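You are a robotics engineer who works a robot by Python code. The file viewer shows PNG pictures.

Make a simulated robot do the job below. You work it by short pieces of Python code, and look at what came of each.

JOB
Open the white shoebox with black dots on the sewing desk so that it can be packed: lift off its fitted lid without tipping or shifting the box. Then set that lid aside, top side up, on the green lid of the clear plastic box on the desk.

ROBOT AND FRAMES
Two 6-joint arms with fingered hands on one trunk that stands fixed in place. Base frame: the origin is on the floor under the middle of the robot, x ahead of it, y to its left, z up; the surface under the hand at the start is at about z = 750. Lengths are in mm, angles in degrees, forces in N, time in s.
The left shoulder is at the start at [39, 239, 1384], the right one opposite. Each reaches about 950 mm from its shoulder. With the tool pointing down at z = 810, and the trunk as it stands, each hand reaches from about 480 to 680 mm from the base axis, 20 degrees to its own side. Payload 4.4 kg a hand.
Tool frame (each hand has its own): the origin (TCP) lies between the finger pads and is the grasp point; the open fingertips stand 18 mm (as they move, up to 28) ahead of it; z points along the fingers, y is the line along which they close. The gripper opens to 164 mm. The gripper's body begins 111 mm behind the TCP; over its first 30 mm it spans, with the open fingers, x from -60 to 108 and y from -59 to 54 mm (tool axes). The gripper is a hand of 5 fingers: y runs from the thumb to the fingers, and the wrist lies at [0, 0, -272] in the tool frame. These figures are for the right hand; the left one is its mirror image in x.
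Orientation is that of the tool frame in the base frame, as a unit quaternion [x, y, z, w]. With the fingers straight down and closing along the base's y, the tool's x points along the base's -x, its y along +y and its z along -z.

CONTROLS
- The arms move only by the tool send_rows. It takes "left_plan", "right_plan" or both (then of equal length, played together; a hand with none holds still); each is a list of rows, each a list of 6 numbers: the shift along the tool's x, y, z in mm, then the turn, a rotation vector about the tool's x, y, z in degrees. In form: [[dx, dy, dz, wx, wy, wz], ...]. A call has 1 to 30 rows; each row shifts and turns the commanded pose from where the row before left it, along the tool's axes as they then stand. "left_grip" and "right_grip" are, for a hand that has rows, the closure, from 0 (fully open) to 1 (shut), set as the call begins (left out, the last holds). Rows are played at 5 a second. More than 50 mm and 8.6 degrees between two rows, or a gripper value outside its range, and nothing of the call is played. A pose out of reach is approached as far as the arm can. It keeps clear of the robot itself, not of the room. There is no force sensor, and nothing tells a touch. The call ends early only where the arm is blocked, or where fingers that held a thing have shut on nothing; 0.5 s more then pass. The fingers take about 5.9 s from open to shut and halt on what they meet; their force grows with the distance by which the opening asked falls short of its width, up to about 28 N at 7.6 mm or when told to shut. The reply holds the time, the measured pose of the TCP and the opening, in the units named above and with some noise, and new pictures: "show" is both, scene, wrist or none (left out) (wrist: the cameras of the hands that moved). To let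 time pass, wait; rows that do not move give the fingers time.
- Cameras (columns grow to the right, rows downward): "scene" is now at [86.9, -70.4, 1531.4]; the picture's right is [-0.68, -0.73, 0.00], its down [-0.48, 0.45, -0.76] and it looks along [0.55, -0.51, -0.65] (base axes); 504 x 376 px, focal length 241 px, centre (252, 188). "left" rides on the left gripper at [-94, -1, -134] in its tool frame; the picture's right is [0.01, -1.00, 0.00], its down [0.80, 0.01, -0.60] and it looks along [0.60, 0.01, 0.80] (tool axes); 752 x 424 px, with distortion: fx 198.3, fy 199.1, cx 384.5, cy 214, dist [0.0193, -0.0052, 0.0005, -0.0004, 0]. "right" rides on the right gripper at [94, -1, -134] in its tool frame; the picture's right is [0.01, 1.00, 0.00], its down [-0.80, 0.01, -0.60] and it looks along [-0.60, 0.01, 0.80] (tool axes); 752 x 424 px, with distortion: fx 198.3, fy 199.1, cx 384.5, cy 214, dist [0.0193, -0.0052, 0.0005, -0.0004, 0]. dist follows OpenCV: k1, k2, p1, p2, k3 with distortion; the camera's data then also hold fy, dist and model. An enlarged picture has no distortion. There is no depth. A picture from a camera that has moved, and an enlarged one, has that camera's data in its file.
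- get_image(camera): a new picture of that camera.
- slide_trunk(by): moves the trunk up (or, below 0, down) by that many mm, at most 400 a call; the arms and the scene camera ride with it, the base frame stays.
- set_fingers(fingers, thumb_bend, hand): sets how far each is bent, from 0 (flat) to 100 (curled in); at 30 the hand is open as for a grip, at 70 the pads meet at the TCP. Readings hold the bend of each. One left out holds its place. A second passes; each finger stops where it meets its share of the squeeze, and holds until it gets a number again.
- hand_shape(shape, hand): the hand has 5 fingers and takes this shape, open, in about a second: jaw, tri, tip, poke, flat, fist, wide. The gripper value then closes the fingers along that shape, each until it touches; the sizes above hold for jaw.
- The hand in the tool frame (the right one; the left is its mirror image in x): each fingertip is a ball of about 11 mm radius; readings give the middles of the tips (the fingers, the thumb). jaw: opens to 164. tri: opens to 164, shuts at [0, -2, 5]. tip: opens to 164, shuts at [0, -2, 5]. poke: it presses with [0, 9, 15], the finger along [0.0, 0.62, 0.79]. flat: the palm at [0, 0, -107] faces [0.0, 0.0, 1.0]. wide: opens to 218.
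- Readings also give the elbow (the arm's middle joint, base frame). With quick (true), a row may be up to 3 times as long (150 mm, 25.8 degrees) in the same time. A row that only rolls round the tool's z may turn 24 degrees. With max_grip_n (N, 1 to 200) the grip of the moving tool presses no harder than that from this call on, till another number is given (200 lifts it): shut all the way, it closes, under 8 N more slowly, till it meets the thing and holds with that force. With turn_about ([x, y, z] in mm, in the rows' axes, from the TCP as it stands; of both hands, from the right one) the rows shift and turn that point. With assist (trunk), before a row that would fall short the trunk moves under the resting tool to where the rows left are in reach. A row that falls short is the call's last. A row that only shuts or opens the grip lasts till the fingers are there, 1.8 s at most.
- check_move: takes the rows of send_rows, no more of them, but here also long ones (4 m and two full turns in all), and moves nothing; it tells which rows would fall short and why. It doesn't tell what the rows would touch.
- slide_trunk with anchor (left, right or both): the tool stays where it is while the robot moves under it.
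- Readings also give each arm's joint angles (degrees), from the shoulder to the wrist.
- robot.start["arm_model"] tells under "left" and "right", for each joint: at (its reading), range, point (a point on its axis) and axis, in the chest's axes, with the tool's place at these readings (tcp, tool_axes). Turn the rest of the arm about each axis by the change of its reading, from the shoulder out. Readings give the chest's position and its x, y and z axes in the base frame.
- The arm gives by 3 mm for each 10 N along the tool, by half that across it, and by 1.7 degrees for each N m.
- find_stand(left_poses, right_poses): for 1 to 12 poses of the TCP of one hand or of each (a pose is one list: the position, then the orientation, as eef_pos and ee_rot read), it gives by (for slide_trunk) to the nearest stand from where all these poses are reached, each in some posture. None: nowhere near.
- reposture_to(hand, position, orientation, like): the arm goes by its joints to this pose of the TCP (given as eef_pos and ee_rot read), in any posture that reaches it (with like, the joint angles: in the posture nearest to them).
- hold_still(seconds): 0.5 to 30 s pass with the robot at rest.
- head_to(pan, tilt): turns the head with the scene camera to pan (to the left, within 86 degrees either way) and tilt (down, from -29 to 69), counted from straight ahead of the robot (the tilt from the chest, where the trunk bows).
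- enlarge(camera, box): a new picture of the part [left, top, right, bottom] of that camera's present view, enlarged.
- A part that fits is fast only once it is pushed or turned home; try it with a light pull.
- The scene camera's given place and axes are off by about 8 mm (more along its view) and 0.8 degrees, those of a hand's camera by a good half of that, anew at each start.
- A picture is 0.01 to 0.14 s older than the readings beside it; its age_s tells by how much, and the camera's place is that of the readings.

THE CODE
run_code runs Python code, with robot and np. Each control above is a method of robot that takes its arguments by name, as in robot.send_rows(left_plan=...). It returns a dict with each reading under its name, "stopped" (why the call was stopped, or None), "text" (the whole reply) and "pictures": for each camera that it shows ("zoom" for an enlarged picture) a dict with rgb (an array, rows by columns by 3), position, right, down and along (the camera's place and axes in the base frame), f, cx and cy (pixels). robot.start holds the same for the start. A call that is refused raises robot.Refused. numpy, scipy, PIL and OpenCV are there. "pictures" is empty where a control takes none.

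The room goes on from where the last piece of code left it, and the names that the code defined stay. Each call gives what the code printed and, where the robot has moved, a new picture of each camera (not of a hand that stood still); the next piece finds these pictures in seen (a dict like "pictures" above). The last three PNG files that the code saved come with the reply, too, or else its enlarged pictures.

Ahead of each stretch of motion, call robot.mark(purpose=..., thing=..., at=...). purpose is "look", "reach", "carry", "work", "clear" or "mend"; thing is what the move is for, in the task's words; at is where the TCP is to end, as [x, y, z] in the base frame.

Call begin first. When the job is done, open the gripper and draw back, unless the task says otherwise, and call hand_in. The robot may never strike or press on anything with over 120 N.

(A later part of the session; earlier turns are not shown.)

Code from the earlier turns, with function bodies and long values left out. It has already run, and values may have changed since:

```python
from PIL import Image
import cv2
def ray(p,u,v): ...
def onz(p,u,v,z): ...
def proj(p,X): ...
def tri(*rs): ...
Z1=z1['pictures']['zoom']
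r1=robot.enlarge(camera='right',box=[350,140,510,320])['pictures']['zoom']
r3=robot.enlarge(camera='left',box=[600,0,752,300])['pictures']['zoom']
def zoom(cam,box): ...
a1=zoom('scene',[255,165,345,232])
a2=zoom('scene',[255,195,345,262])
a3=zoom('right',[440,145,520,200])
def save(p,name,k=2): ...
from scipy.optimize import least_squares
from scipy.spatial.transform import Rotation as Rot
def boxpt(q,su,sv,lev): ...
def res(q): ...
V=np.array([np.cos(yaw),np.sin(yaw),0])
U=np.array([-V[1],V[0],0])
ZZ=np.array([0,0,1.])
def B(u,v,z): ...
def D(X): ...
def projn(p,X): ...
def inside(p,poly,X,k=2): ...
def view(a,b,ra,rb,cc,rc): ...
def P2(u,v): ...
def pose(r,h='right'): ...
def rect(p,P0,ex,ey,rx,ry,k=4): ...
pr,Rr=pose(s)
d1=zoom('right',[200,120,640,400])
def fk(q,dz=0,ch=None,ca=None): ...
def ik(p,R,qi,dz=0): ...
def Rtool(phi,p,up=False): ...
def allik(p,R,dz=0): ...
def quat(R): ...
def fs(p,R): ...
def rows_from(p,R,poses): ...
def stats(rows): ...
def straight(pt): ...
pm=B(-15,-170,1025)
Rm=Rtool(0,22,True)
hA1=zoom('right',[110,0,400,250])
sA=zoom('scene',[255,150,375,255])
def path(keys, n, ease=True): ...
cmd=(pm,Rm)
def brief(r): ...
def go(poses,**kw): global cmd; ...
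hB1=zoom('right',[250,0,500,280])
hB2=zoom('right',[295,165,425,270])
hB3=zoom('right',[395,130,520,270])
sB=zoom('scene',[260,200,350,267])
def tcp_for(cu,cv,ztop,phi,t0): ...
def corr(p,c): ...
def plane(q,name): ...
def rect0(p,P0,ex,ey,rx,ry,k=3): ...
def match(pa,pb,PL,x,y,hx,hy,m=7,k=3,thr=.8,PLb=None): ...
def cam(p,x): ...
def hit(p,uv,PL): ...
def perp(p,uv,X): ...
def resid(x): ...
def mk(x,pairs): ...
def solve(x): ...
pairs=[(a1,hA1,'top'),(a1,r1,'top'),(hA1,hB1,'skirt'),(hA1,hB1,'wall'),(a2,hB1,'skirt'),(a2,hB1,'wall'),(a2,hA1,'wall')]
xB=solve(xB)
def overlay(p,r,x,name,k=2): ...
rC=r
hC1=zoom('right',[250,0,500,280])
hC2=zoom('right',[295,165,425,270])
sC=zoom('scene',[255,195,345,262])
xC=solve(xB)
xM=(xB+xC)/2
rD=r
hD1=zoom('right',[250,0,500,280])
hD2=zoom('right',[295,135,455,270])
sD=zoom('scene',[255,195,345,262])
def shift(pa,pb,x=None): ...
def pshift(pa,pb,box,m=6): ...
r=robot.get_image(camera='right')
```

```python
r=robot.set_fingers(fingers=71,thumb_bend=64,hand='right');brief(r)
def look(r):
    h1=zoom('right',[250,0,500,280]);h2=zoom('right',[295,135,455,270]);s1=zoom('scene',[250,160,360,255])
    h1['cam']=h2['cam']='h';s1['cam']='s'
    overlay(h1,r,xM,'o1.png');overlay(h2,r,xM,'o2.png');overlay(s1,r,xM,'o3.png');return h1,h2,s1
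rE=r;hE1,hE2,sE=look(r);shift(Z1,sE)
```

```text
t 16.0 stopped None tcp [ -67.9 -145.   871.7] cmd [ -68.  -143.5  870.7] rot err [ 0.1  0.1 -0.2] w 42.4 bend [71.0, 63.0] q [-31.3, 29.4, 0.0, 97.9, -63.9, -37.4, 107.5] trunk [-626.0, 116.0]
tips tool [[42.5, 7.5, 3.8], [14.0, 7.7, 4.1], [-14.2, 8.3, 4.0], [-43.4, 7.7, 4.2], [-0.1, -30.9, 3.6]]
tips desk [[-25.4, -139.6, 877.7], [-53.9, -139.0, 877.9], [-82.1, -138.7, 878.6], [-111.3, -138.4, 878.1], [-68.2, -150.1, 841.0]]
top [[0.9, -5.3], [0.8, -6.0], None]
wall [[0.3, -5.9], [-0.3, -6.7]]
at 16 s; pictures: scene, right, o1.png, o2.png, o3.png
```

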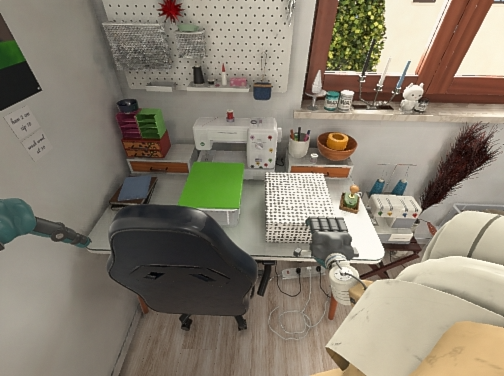

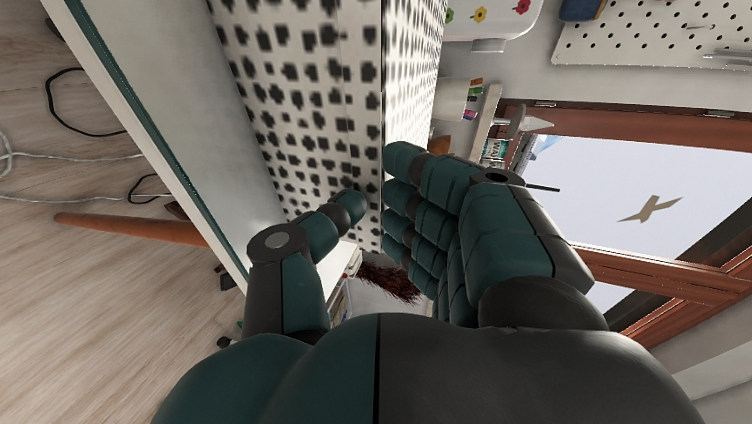

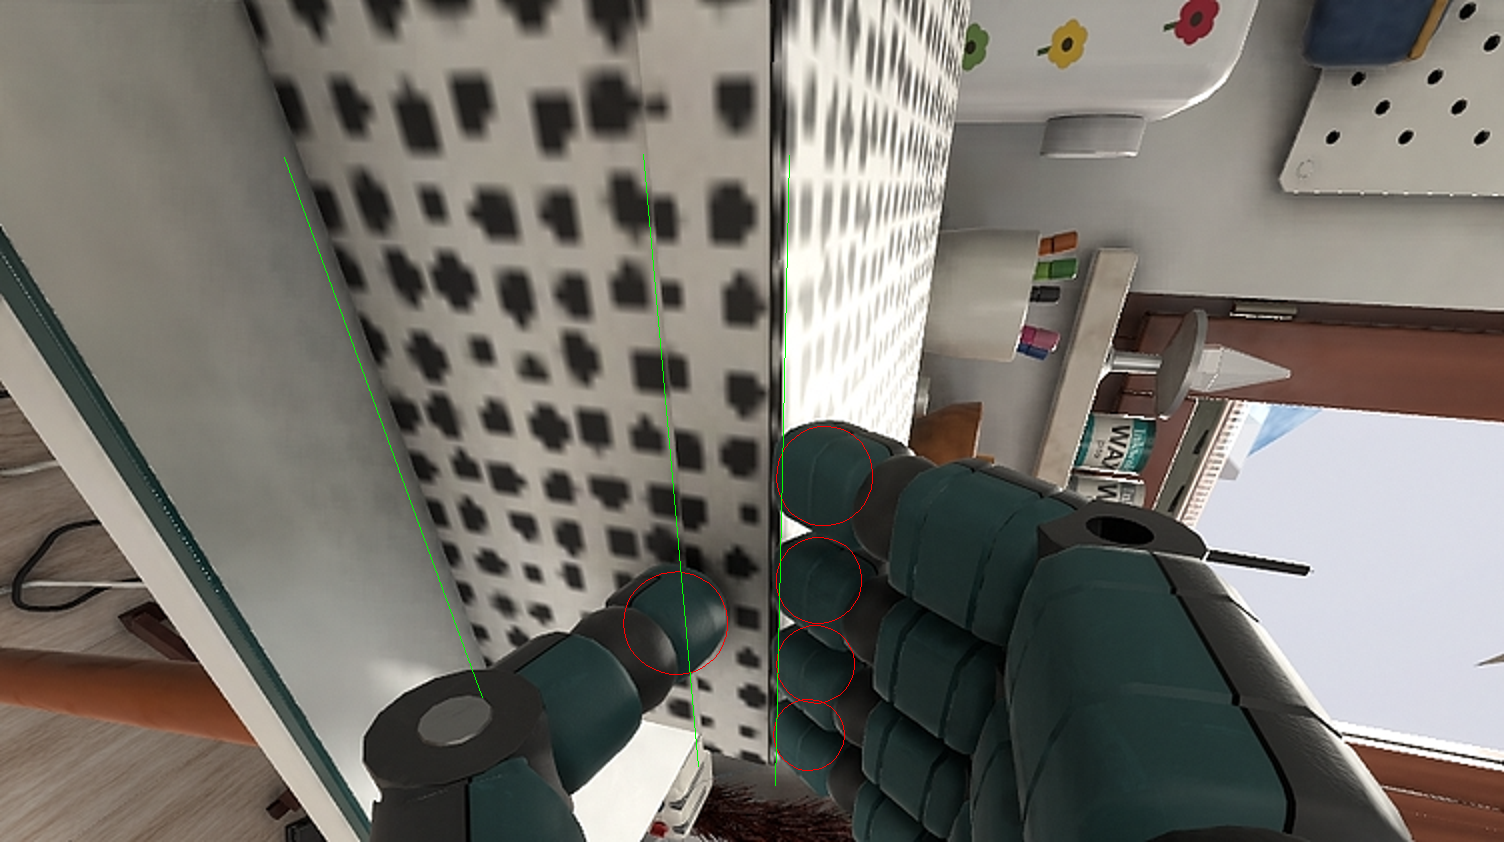

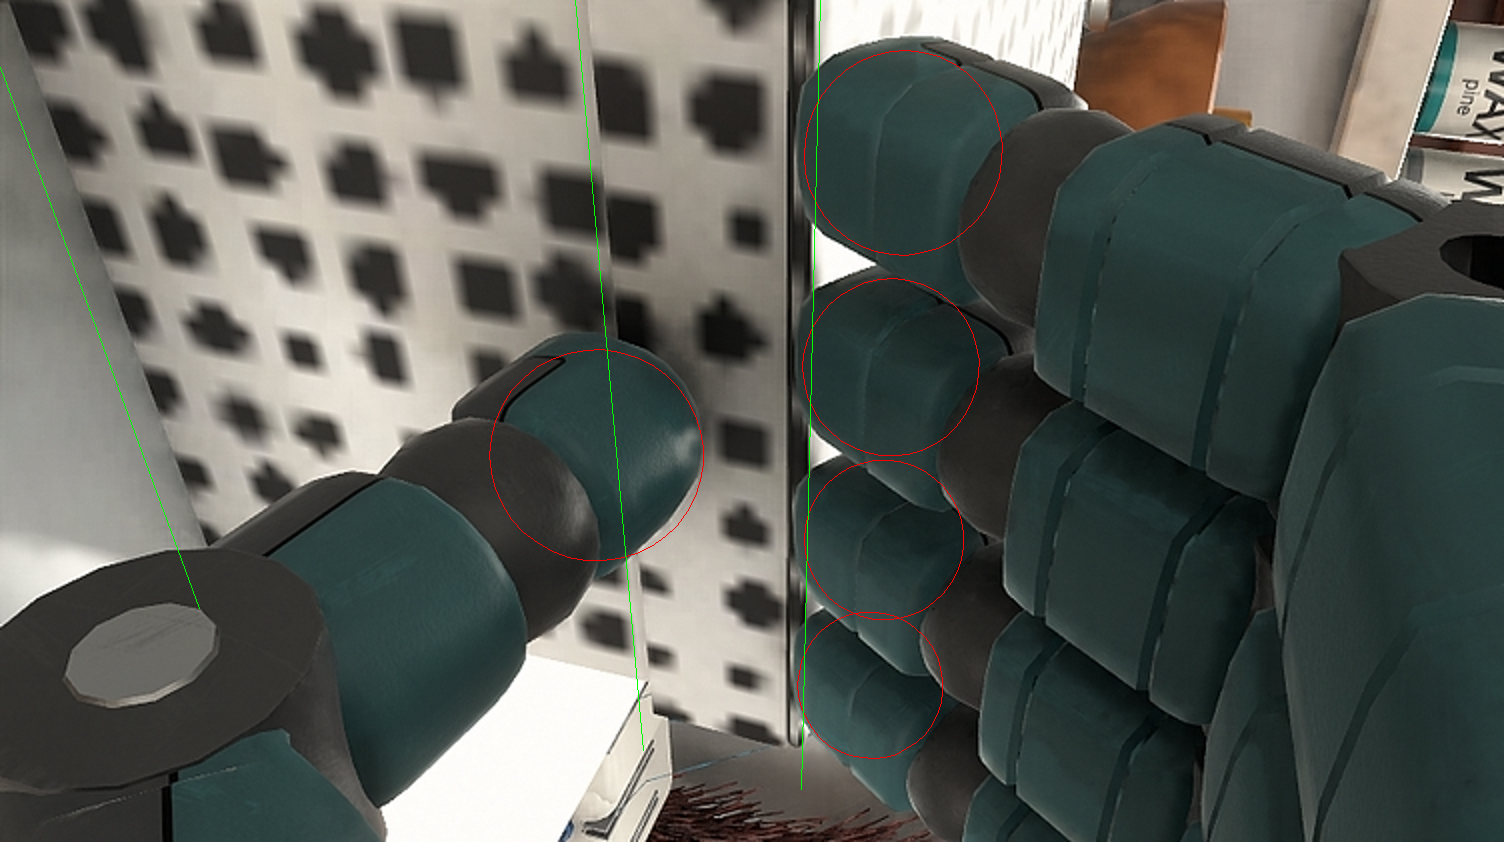

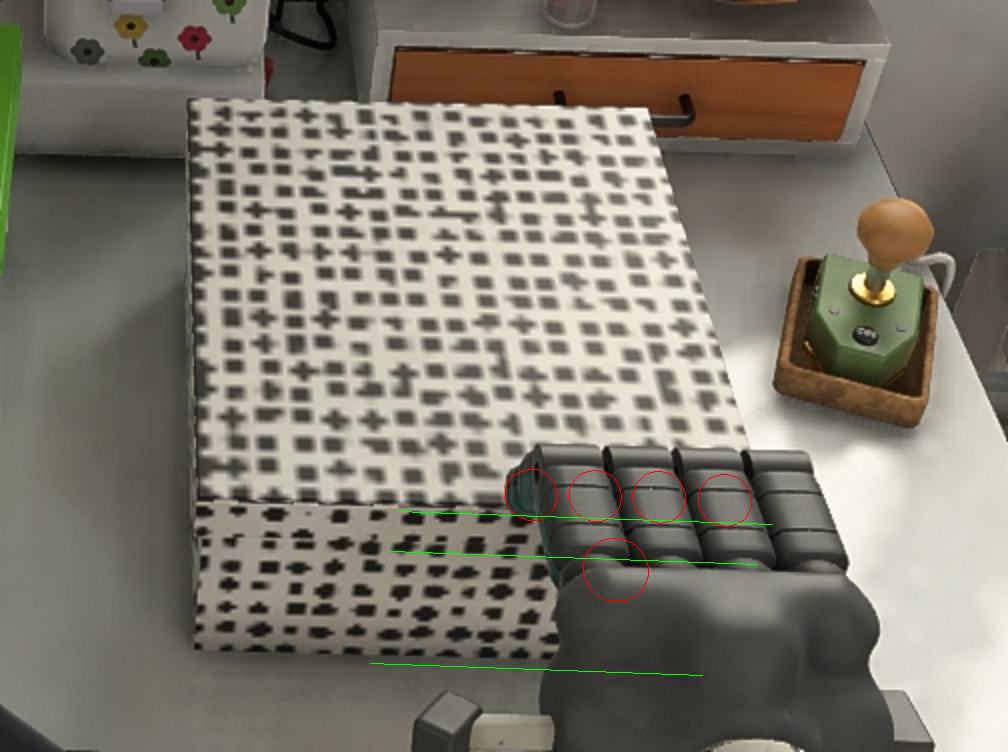

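```python
lE=zoom('left',[600,0,752,300]);lE2=zoom('left',[610,140,752,290])
Image.fromarray(np.hstack([r3['rgb'][:,450:],lE['rgb'][:,450:]])).resize((302*2*3,421*3),Image.BICUBIC).save('cmp.png');save(lE2,'l2.png')
def track(refs,p,x,nm,G,guess=np.zeros(6),m=14,thr=.75):
    out=[];PL=plane(x,nm);Rg=Rot.from_rotvec(np.radians(guess[3:])@np.stack([U,V,ZZ])).as_matrix();c0=boxpt(x[:9],0,-1,'t')
    PLb=(c0+Rg@(PL[0]-c0)+guess[:3]@np.stack([U,V,ZZ]),Rg@PL[1],Rg@PL[2])
    for a,b,hx,hy in G:
        d=match(cam(refs,x),cam(p,x),PL,a,b,hx,hy,m=m,thr=thr,PLb=PLb)
        if d is not None:out.append((PL[0]+a*PL[1]+b*PL[2],cam(p,x),proj(cam(p,x),PLb[0]+(a+d[0])*PLb[1]+(b+d[1])*PLb[2])))
    return out
UVZ=np.stack([U,V,ZZ])
def moved(X,g,x):
    c0=boxpt(x[:9],0,-1,'t');return c0+Rot.from_rotvec(np.radians(g[3:])@UVZ).as_matrix()@(X-c0)+g[:3]@UVZ
def fitpose(T,x,guess=np.zeros(6)):
    f=least_squares(lambda g:np.concatenate([perp(c,uv,moved(X,g,x)) for X,c,uv in T]+[(g-guess)*.01]),guess,loss='cauchy',f_scale=.7)
    return f.x,np.median(np.abs(f.fun)).round(2),len(T)
GT=[(a,b,22,22) for a in range(-100,101,50) for b in range(-115,120,46)]
GS=[(a,13,22,9) for a in range(-100,106,25)]
GW=[(a,b,20,18) for a in range(-100,101,33) for b in(58,95)]
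T=track(a1,sE,xM,'top',GT,m=22)+track(hC1,hE1,xM,'skirt',GS[4:],m=8);gl=fitpose(T,xM);print('lid',gl)
T=track(a2,sE,xM,'wall',GW)+track(hC1,hE1,xM,'wall',GW[6:],m=10);print('box',fitpose(T,xM))
```

```text
lid (array([-1.5,  7.8, -2.7, -2.1,  0. ,  0.7]), np.float64(0.06), 32)
box (array([-1. ,  6.6, -0.9,  0. , -0. ,  0.7]), np.float64(0.04), 16)
at 16 s; pictures: cmp.png, l2.png
```

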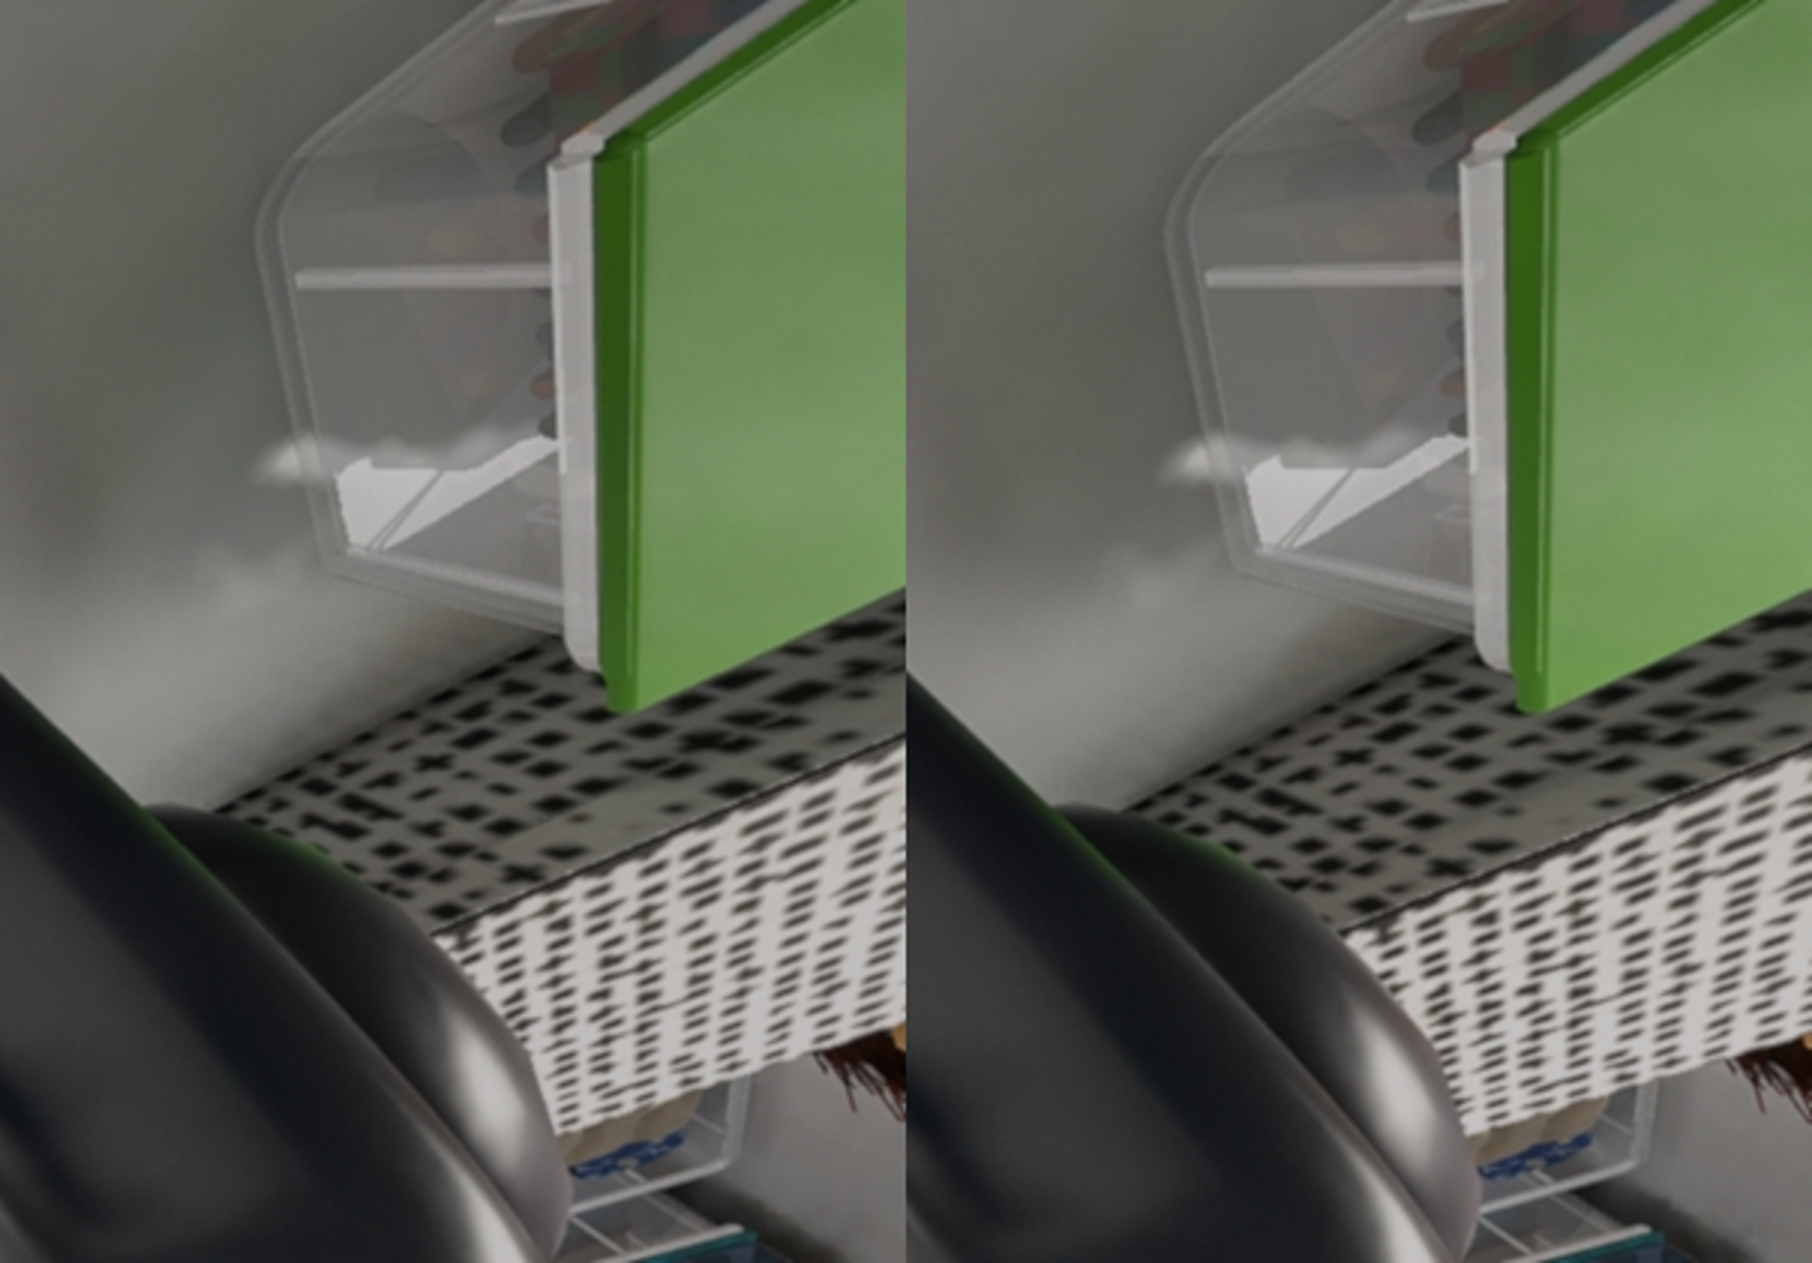

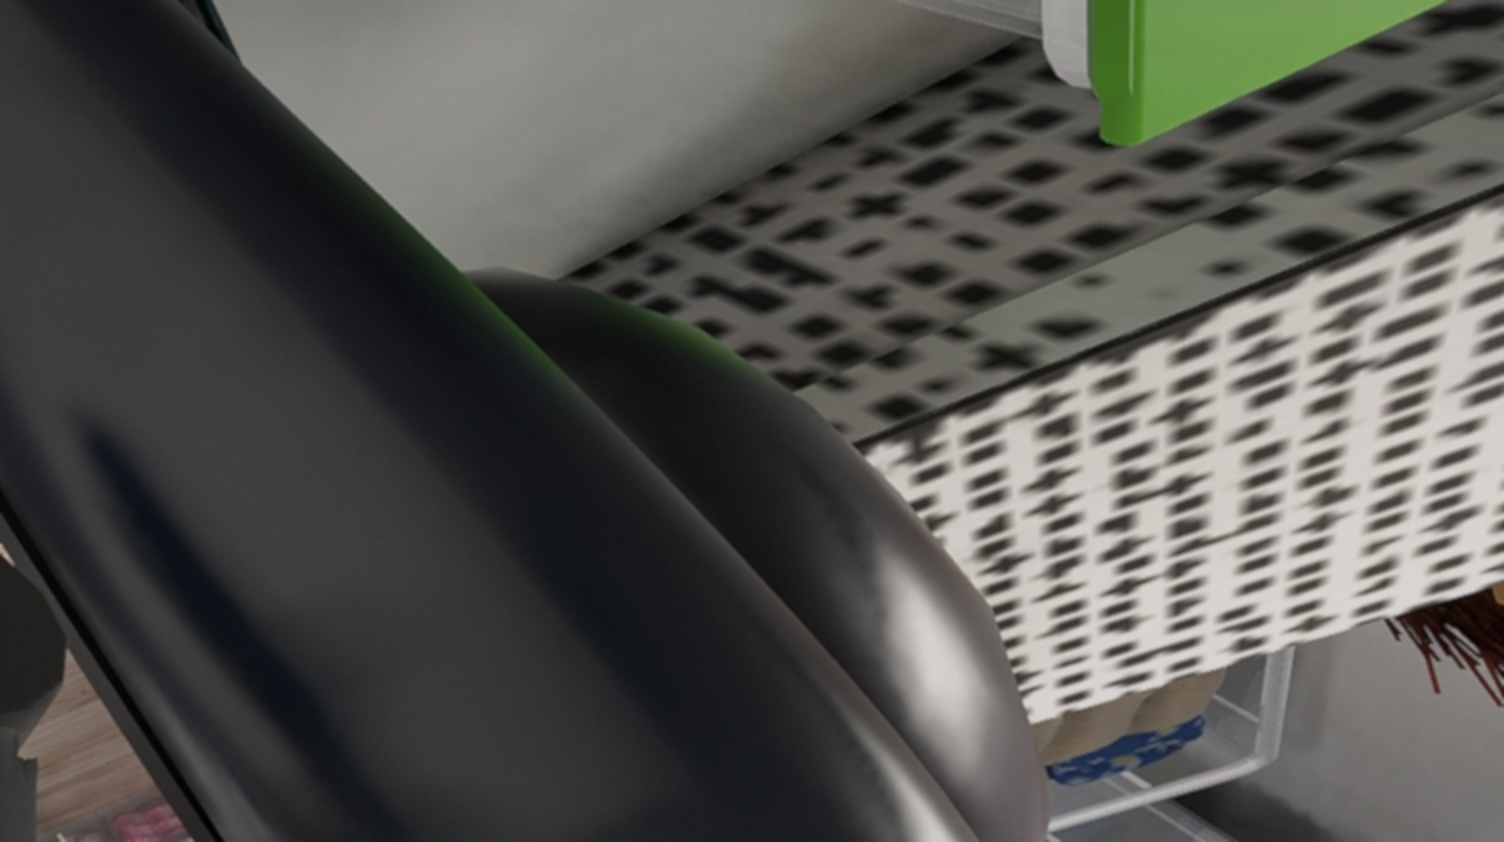

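```python
robot.mark(purpose='mend',thing='slipped pinch on the shoebox lid',at=[float(x) for x in B(-68,-141,868)])
r=robot.set_fingers(fingers=66,thumb_bend=52,hand='right');brief(r)
rF=r;hF1,hF2,sF=look(r)
def state(s1,h1,gl=np.zeros(6),gb=np.zeros(6),m=14):
    T=track(a1,s1,xM,'top',GT,gl,m=m)+track(hC1,h1,xM,'skirt',GS[4:],gl,m=8);a=fitpose(T,xM,gl);print('lid',a)
    T=track(a2,s1,xM,'wall',GW,gb)+track(hC1,h1,xM,'wall',GW[6:],gb,m=10);b=fitpose(T,xM,gb);print('box',b)
    return a[0],b[0]
gl,gb=state(sF,hF1)
def camtcp(p):
    M=np.stack([p['right'],p['down'],p['along']],1);return D(p['position']-cmd[1]@[94,-1,-134])
for p in(hD1,hD2,hE1,hE2,hF1,hF2):print(camtcp(p))
for a,b in((hD1,hE1),(hE1,hF1)):print([pshift(a,b,bx) for bx in((10,250,60,320),(510,40,590,90),(40,200,110,280))])
```

```text
t 17.1 stopped None tcp [ -68.1 -144.   871.3] cmd [ -68.  -143.5  870.7] rot err [-0.   0.1 -0.2] w 69.2 bend [66.0, 51.0] q [-31.2, 29.3, 0.0, 97.7, -64.3, -37.4, 107.8] trunk [-626.0, 116.0]
tips tool [[42.5, 18.9, 6.8], [14.3, 18.9, 5.5], [-13.3, 19.1, 6.0], [-42.5, 17.7, 6.3], [0.2, -53.2, 2.9]]
tips desk [[-25.4, -132.6, 887.5], [-53.6, -133.6, 887.9], [-81.2, -132.8, 888.0], [-110.4, -132.6, 886.7], [-68.1, -155.8, 819.4]]
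lid (array([-2.8,  7.8, -0.6, -0. ,  0. ,  1.5]), np.float64(0.03), 32)
box (array([-1.4,  7.1, -0. ,  0. ,  0.2,  1.1]), np.float64(0.13), 16)
[ -67.8 -146.2  870.8]
[ -67.8 -146.2  870.8]
[ -67.7 -145.2  871. ]
[ -67.7 -145.2  871. ]
[ -68.2 -143.5  869.9]
[ -68.2 -143.5  869.9]
[(-0.66, 0.55, 0.92), (-1.92, 0.82, 0.94), (-3.09, -2.91, 0.97)]
[(-1.26, 0.15, 0.97), (1.15, -0.75, 0.95), (-0.85, 0.72, 0.98)]
at 17 s; pictures: scene, right, o1.png, o2.png, o3.png
```

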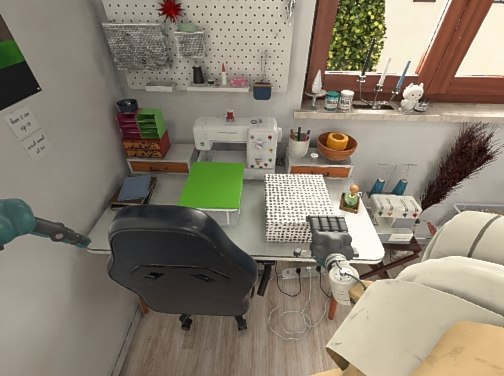

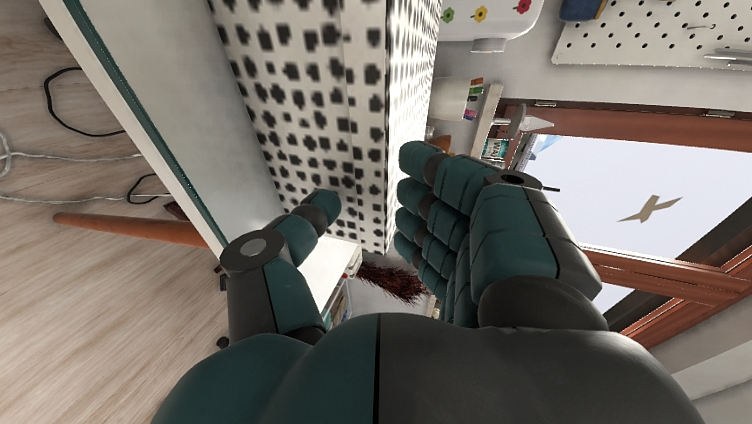

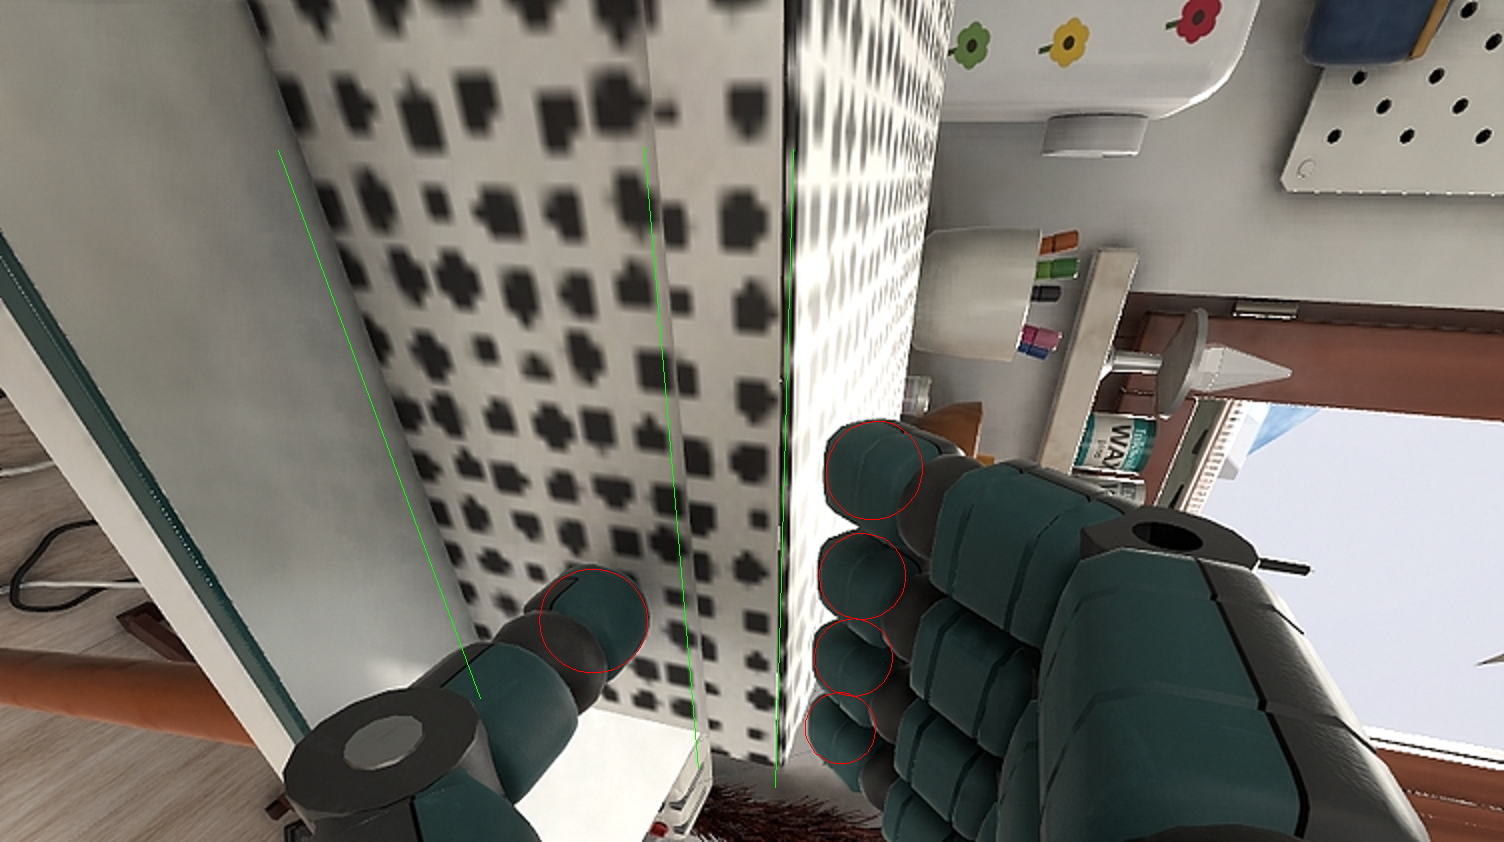

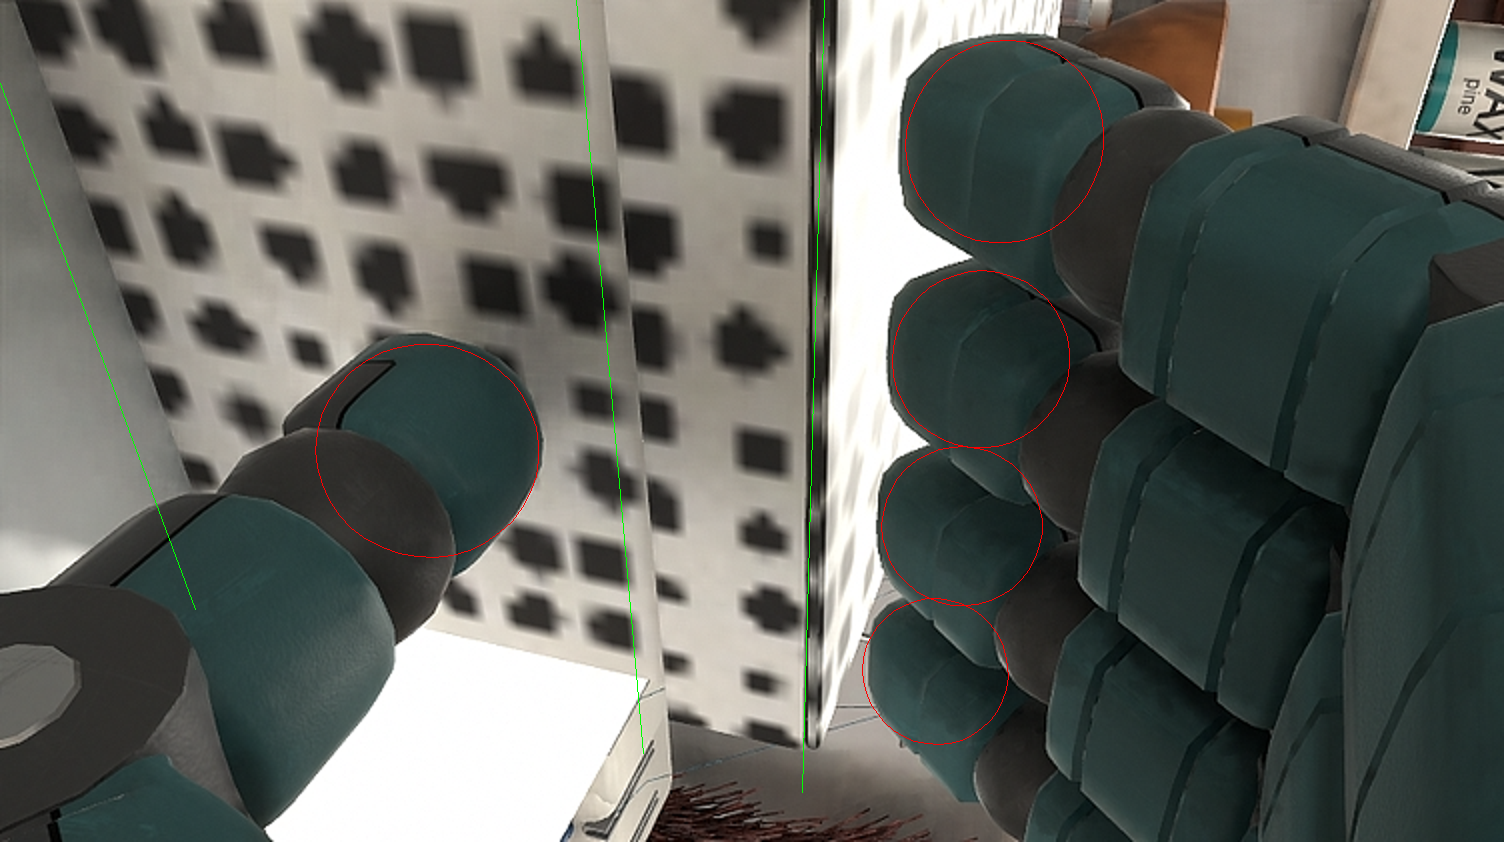

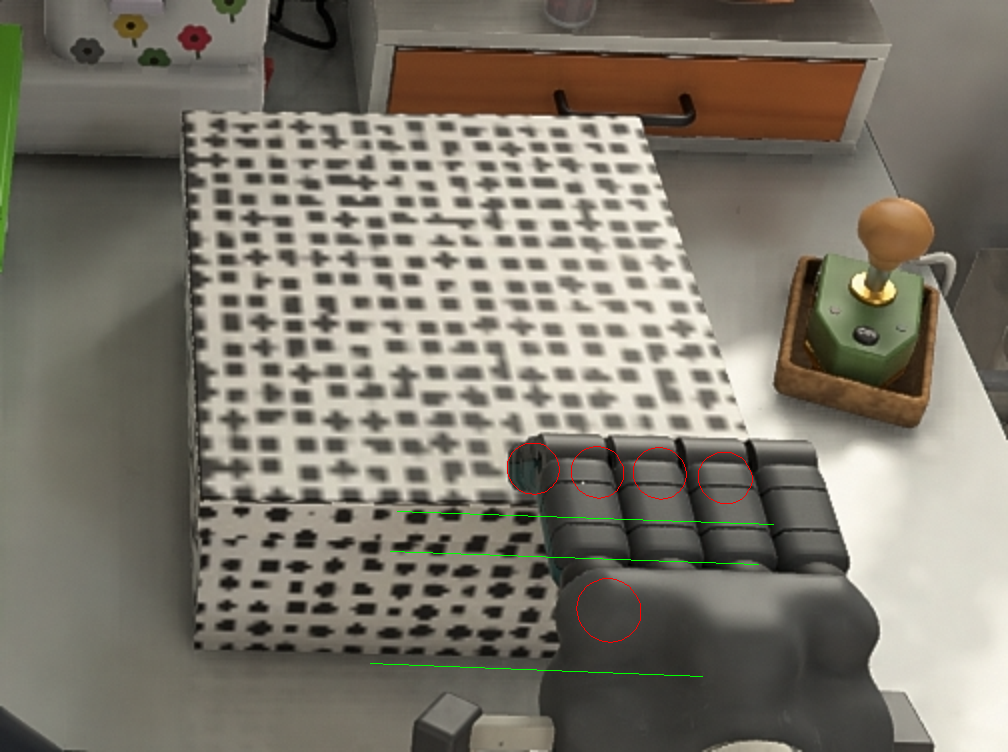

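```python
PS={'0':(np.array([230.6,-868.1,1039.3]),Rr,[a3,r1,d1]),'A':(pm,Rm,[hA1]),'B':(B(-15,-180,878),Rtool(0,25,True),[hB1,hB2,hB3]),'C':(B(-68,-148.5,873.5),Rtool(.4,16,True),[hC1,hC2]),
'D':(*cmd,[hD1,hD2]),'E':(*cmd,[hE1,hE2]),'F':(*cmd,[hF1,hF2])}
Ms=[];Ps=[]
for k,(p_,R_,pics) in PS.items():
    p=pics[0];Ms.append(R_.T@np.stack([p['right'],p['down'],p['along']],1));Ps.append(R_.T@(p['position']-p_))
print(np.array(Ps),np.mean(Ps,0));MR=Rot.from_matrix(Ms).mean();print(np.round(np.degrees((MR.inv()*Rot.from_matrix(Ms)).as_rotvec()),2).tolist());MR=MR.as_matrix()
MP=np.array([94,-1,-134.])
def setcam(p,p_,R_):
    p['position']=p_+R_@MP;p['right'],p['down'],p['along']=(R_@MR).T;p['cam']='h'
for k,(p_,R_,pics) in PS.items():
    for p in pics:setcam(p,p_,R_)
print([ (p['position'].tolist(),p['along'].tolist()) for p in(a2,sA,sB,sC,sD,sE,sF)])
pB,RB=PS['B'][:2];pD,RD=PS['D'][:2]
tobs=[(hB2,(531/2,331/2),pB+RB@[0,-45.8,3.2]),(hD2,(486/2,438/2),pD+RD@[0,-44.8,3.2]),(hF2,(431/2,438/2),pD+RD@[0,-53.2,3.2]),(hE2,(594/2,438/2),pD+RD@[0,-30.9,3.2])]
pairs=pairs+[(hB1,hC1,'skirt'),(hB1,hC1,'wall'),(hA1,hC1,'skirt'),(hA1,hC1,'wall'),(a2,hC1,'wall'),(a2,hC1,'skirt')]
mobs=mk(xM,pairs);xM=solve(xM)
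for nm,s1,h1,g in(('D',sD,hD1,np.zeros(6)),('E',sE,hE1,np.array([-1.5,7.8,-2,-2.1,0,.7])),('F',sF,hF1,gl)):
    print(nm);a,b=state(s1,h1,g,g*[1,1,0,0,0,1])
    print('  edge',D(moved(boxpt(xM[:9],-.5,-1,'t'),a,xM)),'lip',D(moved(boxpt(xM[:9],-.5,-1,'s'),a,xM)),'wall',D(moved(boxpt(xM[:9],-.5,-1,'b')+80*ZZ,b,xM)))
gl,gb=a,b
```

```text
[[  92.7    0.5 -133.5]
 [  94.9   -1.6 -134.1]
 [  94.    -0.5 -134.4]
 [  94.4   -1.  -135.8]
 [  94.2   -1.6 -136.6]
 [  94.3   -1.1 -135.7]
 [  93.8   -1.8 -133.8]] [  94.    -1.  -134.9]
[[-0.0, 0.12, 0.07], [-0.02, -0.01, -0.11], [-0.24, -0.19, 0.07], [0.09, 0.04, 0.03], [0.03, -0.04, -0.11], [0.14, -0.01, 0.07], [-0.01, 0.09, -0.01]]
[([86.9, -70.4, 1531.4], [0.5543, -0.5148, -0.6541]), ([85.8, -67.3, 1531.7], [0.5546, -0.5162, -0.6526]), ([85.7, -66.6, 1531.7], [0.5546, -0.5165, -0.6524]), ([85.6, -67.2, 1531.7], [0.5547, -0.5163, -0.6525]), ([85.3, -66.8, 1531.7], [0.5548, -0.5164, -0.6523]), ([85.0, -66.3, 1531.7], [0.5549, -0.5166, -0.652]), ([85.6, -67.2, 1531.7], [0.5547, -0.5162, -0.6525])]
top 24; top 14; skirt 4; wall 8; skirt 7; wall 10; wall 10; skirt 5; wall 4; skirt 2; wall 5; wall 5; skirt 5; 
box [ 479.9 -693.5  -45.1  259.1  288.4  868.3   28.4    4.4  749. ] 
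scene [ 0.3 -0.9  6.  -0.   0.3 -0.2] hand [-1.6 -1.9 -1.1 -0.1 -0.1 -0.1] rms 0.43
front top [ -69.6 -142.2  868.3] lip [ -69.6 -142.2  839.9] wall [ -67.4 -137.8  749. ] tip res [array([-0.5,  0.7]), array([0.6, 1.5]), array([-0.5,  1.4]), array([-0. ,  1.7])]
D
lid (array([-0.3,  1.5,  0.1,  0.2, -0.1,  0.1]), np.float64(0.05), 17)
box (array([-0.8,  1.7,  0.1,  0.2,  0.3,  0.7]), np.float64(0.11), 17)
  edge [ -69.8 -140.7  868.5] lip [ -69.9 -140.8  840.1] wall [ -67.9 -135.5  828.7]
E
lid (array([-1.4,  7.5, -2.3, -2.1,  0. ,  0.7]), np.float64(0.02), 33)
box (array([-1. ,  6.2, -0.5, -0.1, -0. ,  0.7]), np.float64(0.03), 14)
  edge [ -71. -134.  866.] lip [ -71.  -132.9  837.6] wall [ -68.3 -130.8  828.5]
F
lid (array([-2.6,  7.1,  0.3,  0. ,  0. ,  1.5]), np.float64(0.02), 32)
box (array([-1.5,  7. ,  0.1,  0.1,  0.3,  1.1]), np.float64(0.08), 15)
  edge [ -72.2 -133.5  868.6] lip [ -72.2 -133.5  840.2] wall [ -68.5 -129.7  828.7]
at 17 s; pictures: none, as the robot has not moved
```

```python
def key_f(u,v,z,phi,p,tip=(0,18.7,6.5)):
    t=D(B(u,v,z)-Rtool(phi,p,True)@np.array(tip));return (t[0],t[1],t[2],phi,p)
k0=(-68,-143.5,870.7,.4,16);k1=key_f(-68,-121.5,884,1.6,20.5);k2=key_f(-68,-120.5,877.4,1.7,21);k3=key_f(-67,-131.5,877.4,.3,21)
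print(np.array([k1,k2,k3]))
robot.mark(purpose='mend',thing='shoebox, drawn back to its place by its lid',at=[float(x) for x in B(*k3[:3])])
r=go(path([k0,k1,k2],7)+path([k2,k3],6))
def look(r):
    h1=zoom('right',[250,0,500,280]);h2=zoom('right',[295,135,455,270]);s1=zoom('scene',[250,160,360,255])
    setcam(h1,*cmd);setcam(h2,*cmd);s1['cam']='s'
    save(h1,'o1.png');save(h2,'o2.png');save(s1,'o3.png');return h1,h2,s1
def rep(r,a,b):
    e=D(moved(boxpt(xM[:9],-.5,-1,'t'),a,xM))-[0,2,0];l=D(moved(boxpt(xM[:9],-.5,-1,'s'),a,xM))-[0,2,0];w=D(moved(boxpt(xM[:9],-.5,-1,'b')+80*ZZ,b,xM))-[0,2,0]
    T=D(cmd[0]+np.array(r['right_fingertips'])@cmd[1].T);f=T[:4].mean(0);t=T[4]
    c=boxpt(xM[:9],0,0,'b')
    print('edge',e,'lip',l,'wall',w,'finger-edge',(f-e)[1:],'thumb-lip',(t-l)[1:],'box centre shift',D(moved(c,b,xM))-D(c))
rG=r;hG1,hG2,sG=look(r);gl,gb=state(sG,hG1);rep(r,gl,gb)
```

```text
[[ -68.4 -134.1  868.8    1.6   20.5]
 [ -68.4 -133.3  862.3    1.7   21. ]
 [ -67.1 -144.3  862.3    0.3   21. ]]
(np.float64(3.5), np.float64(1.3))
t 20.2 stopped None tcp [ -65.8 -144.   862.5] cmd [ -67.1 -144.3  862.3] rot err [-0.1  0.3 -0.2] w 69.2 bend [66.0, 52.0] q [-31.3, 31.2, 0.0, 99.8, -52.4, -37.6, 98.9] trunk [-626.0, 116.0]
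tips tool [[43.0, 20.0, 4.6], [14.1, 19.7, 5.0], [-13.6, 19.9, 4.9], [-42.9, 20.2, 5.0], [-0.2, -51.7, 3.2]]
tips desk [[-22.7, -133.0, 879.5], [-51.6, -132.4, 879.1], [-79.2, -132.2, 879.4], [-108.5, -131.7, 879.7], [-66.3, -159.4, 813.1]]
lid (array([-1.9,  6.3, -0.7, -0.6,  0.5,  1. ]), np.float64(0.06), 32)
box (array([-1.3,  7.2, -0.6,  0.1,  0.1,  0.7]), np.float64(0.09), 14)
edge [ -71.5 -136.8  867. ] lip [ -71.2 -136.5  838.6] wall [ -68.6 -132.   828.2] finger-edge [ 4.3 12.2] thumb-lip [-23.3 -25.7] box centre shift [ 0.4  7.  -0.8]
at 20 s; pictures: scene, right, o1.png, o2.png, o3.png
```

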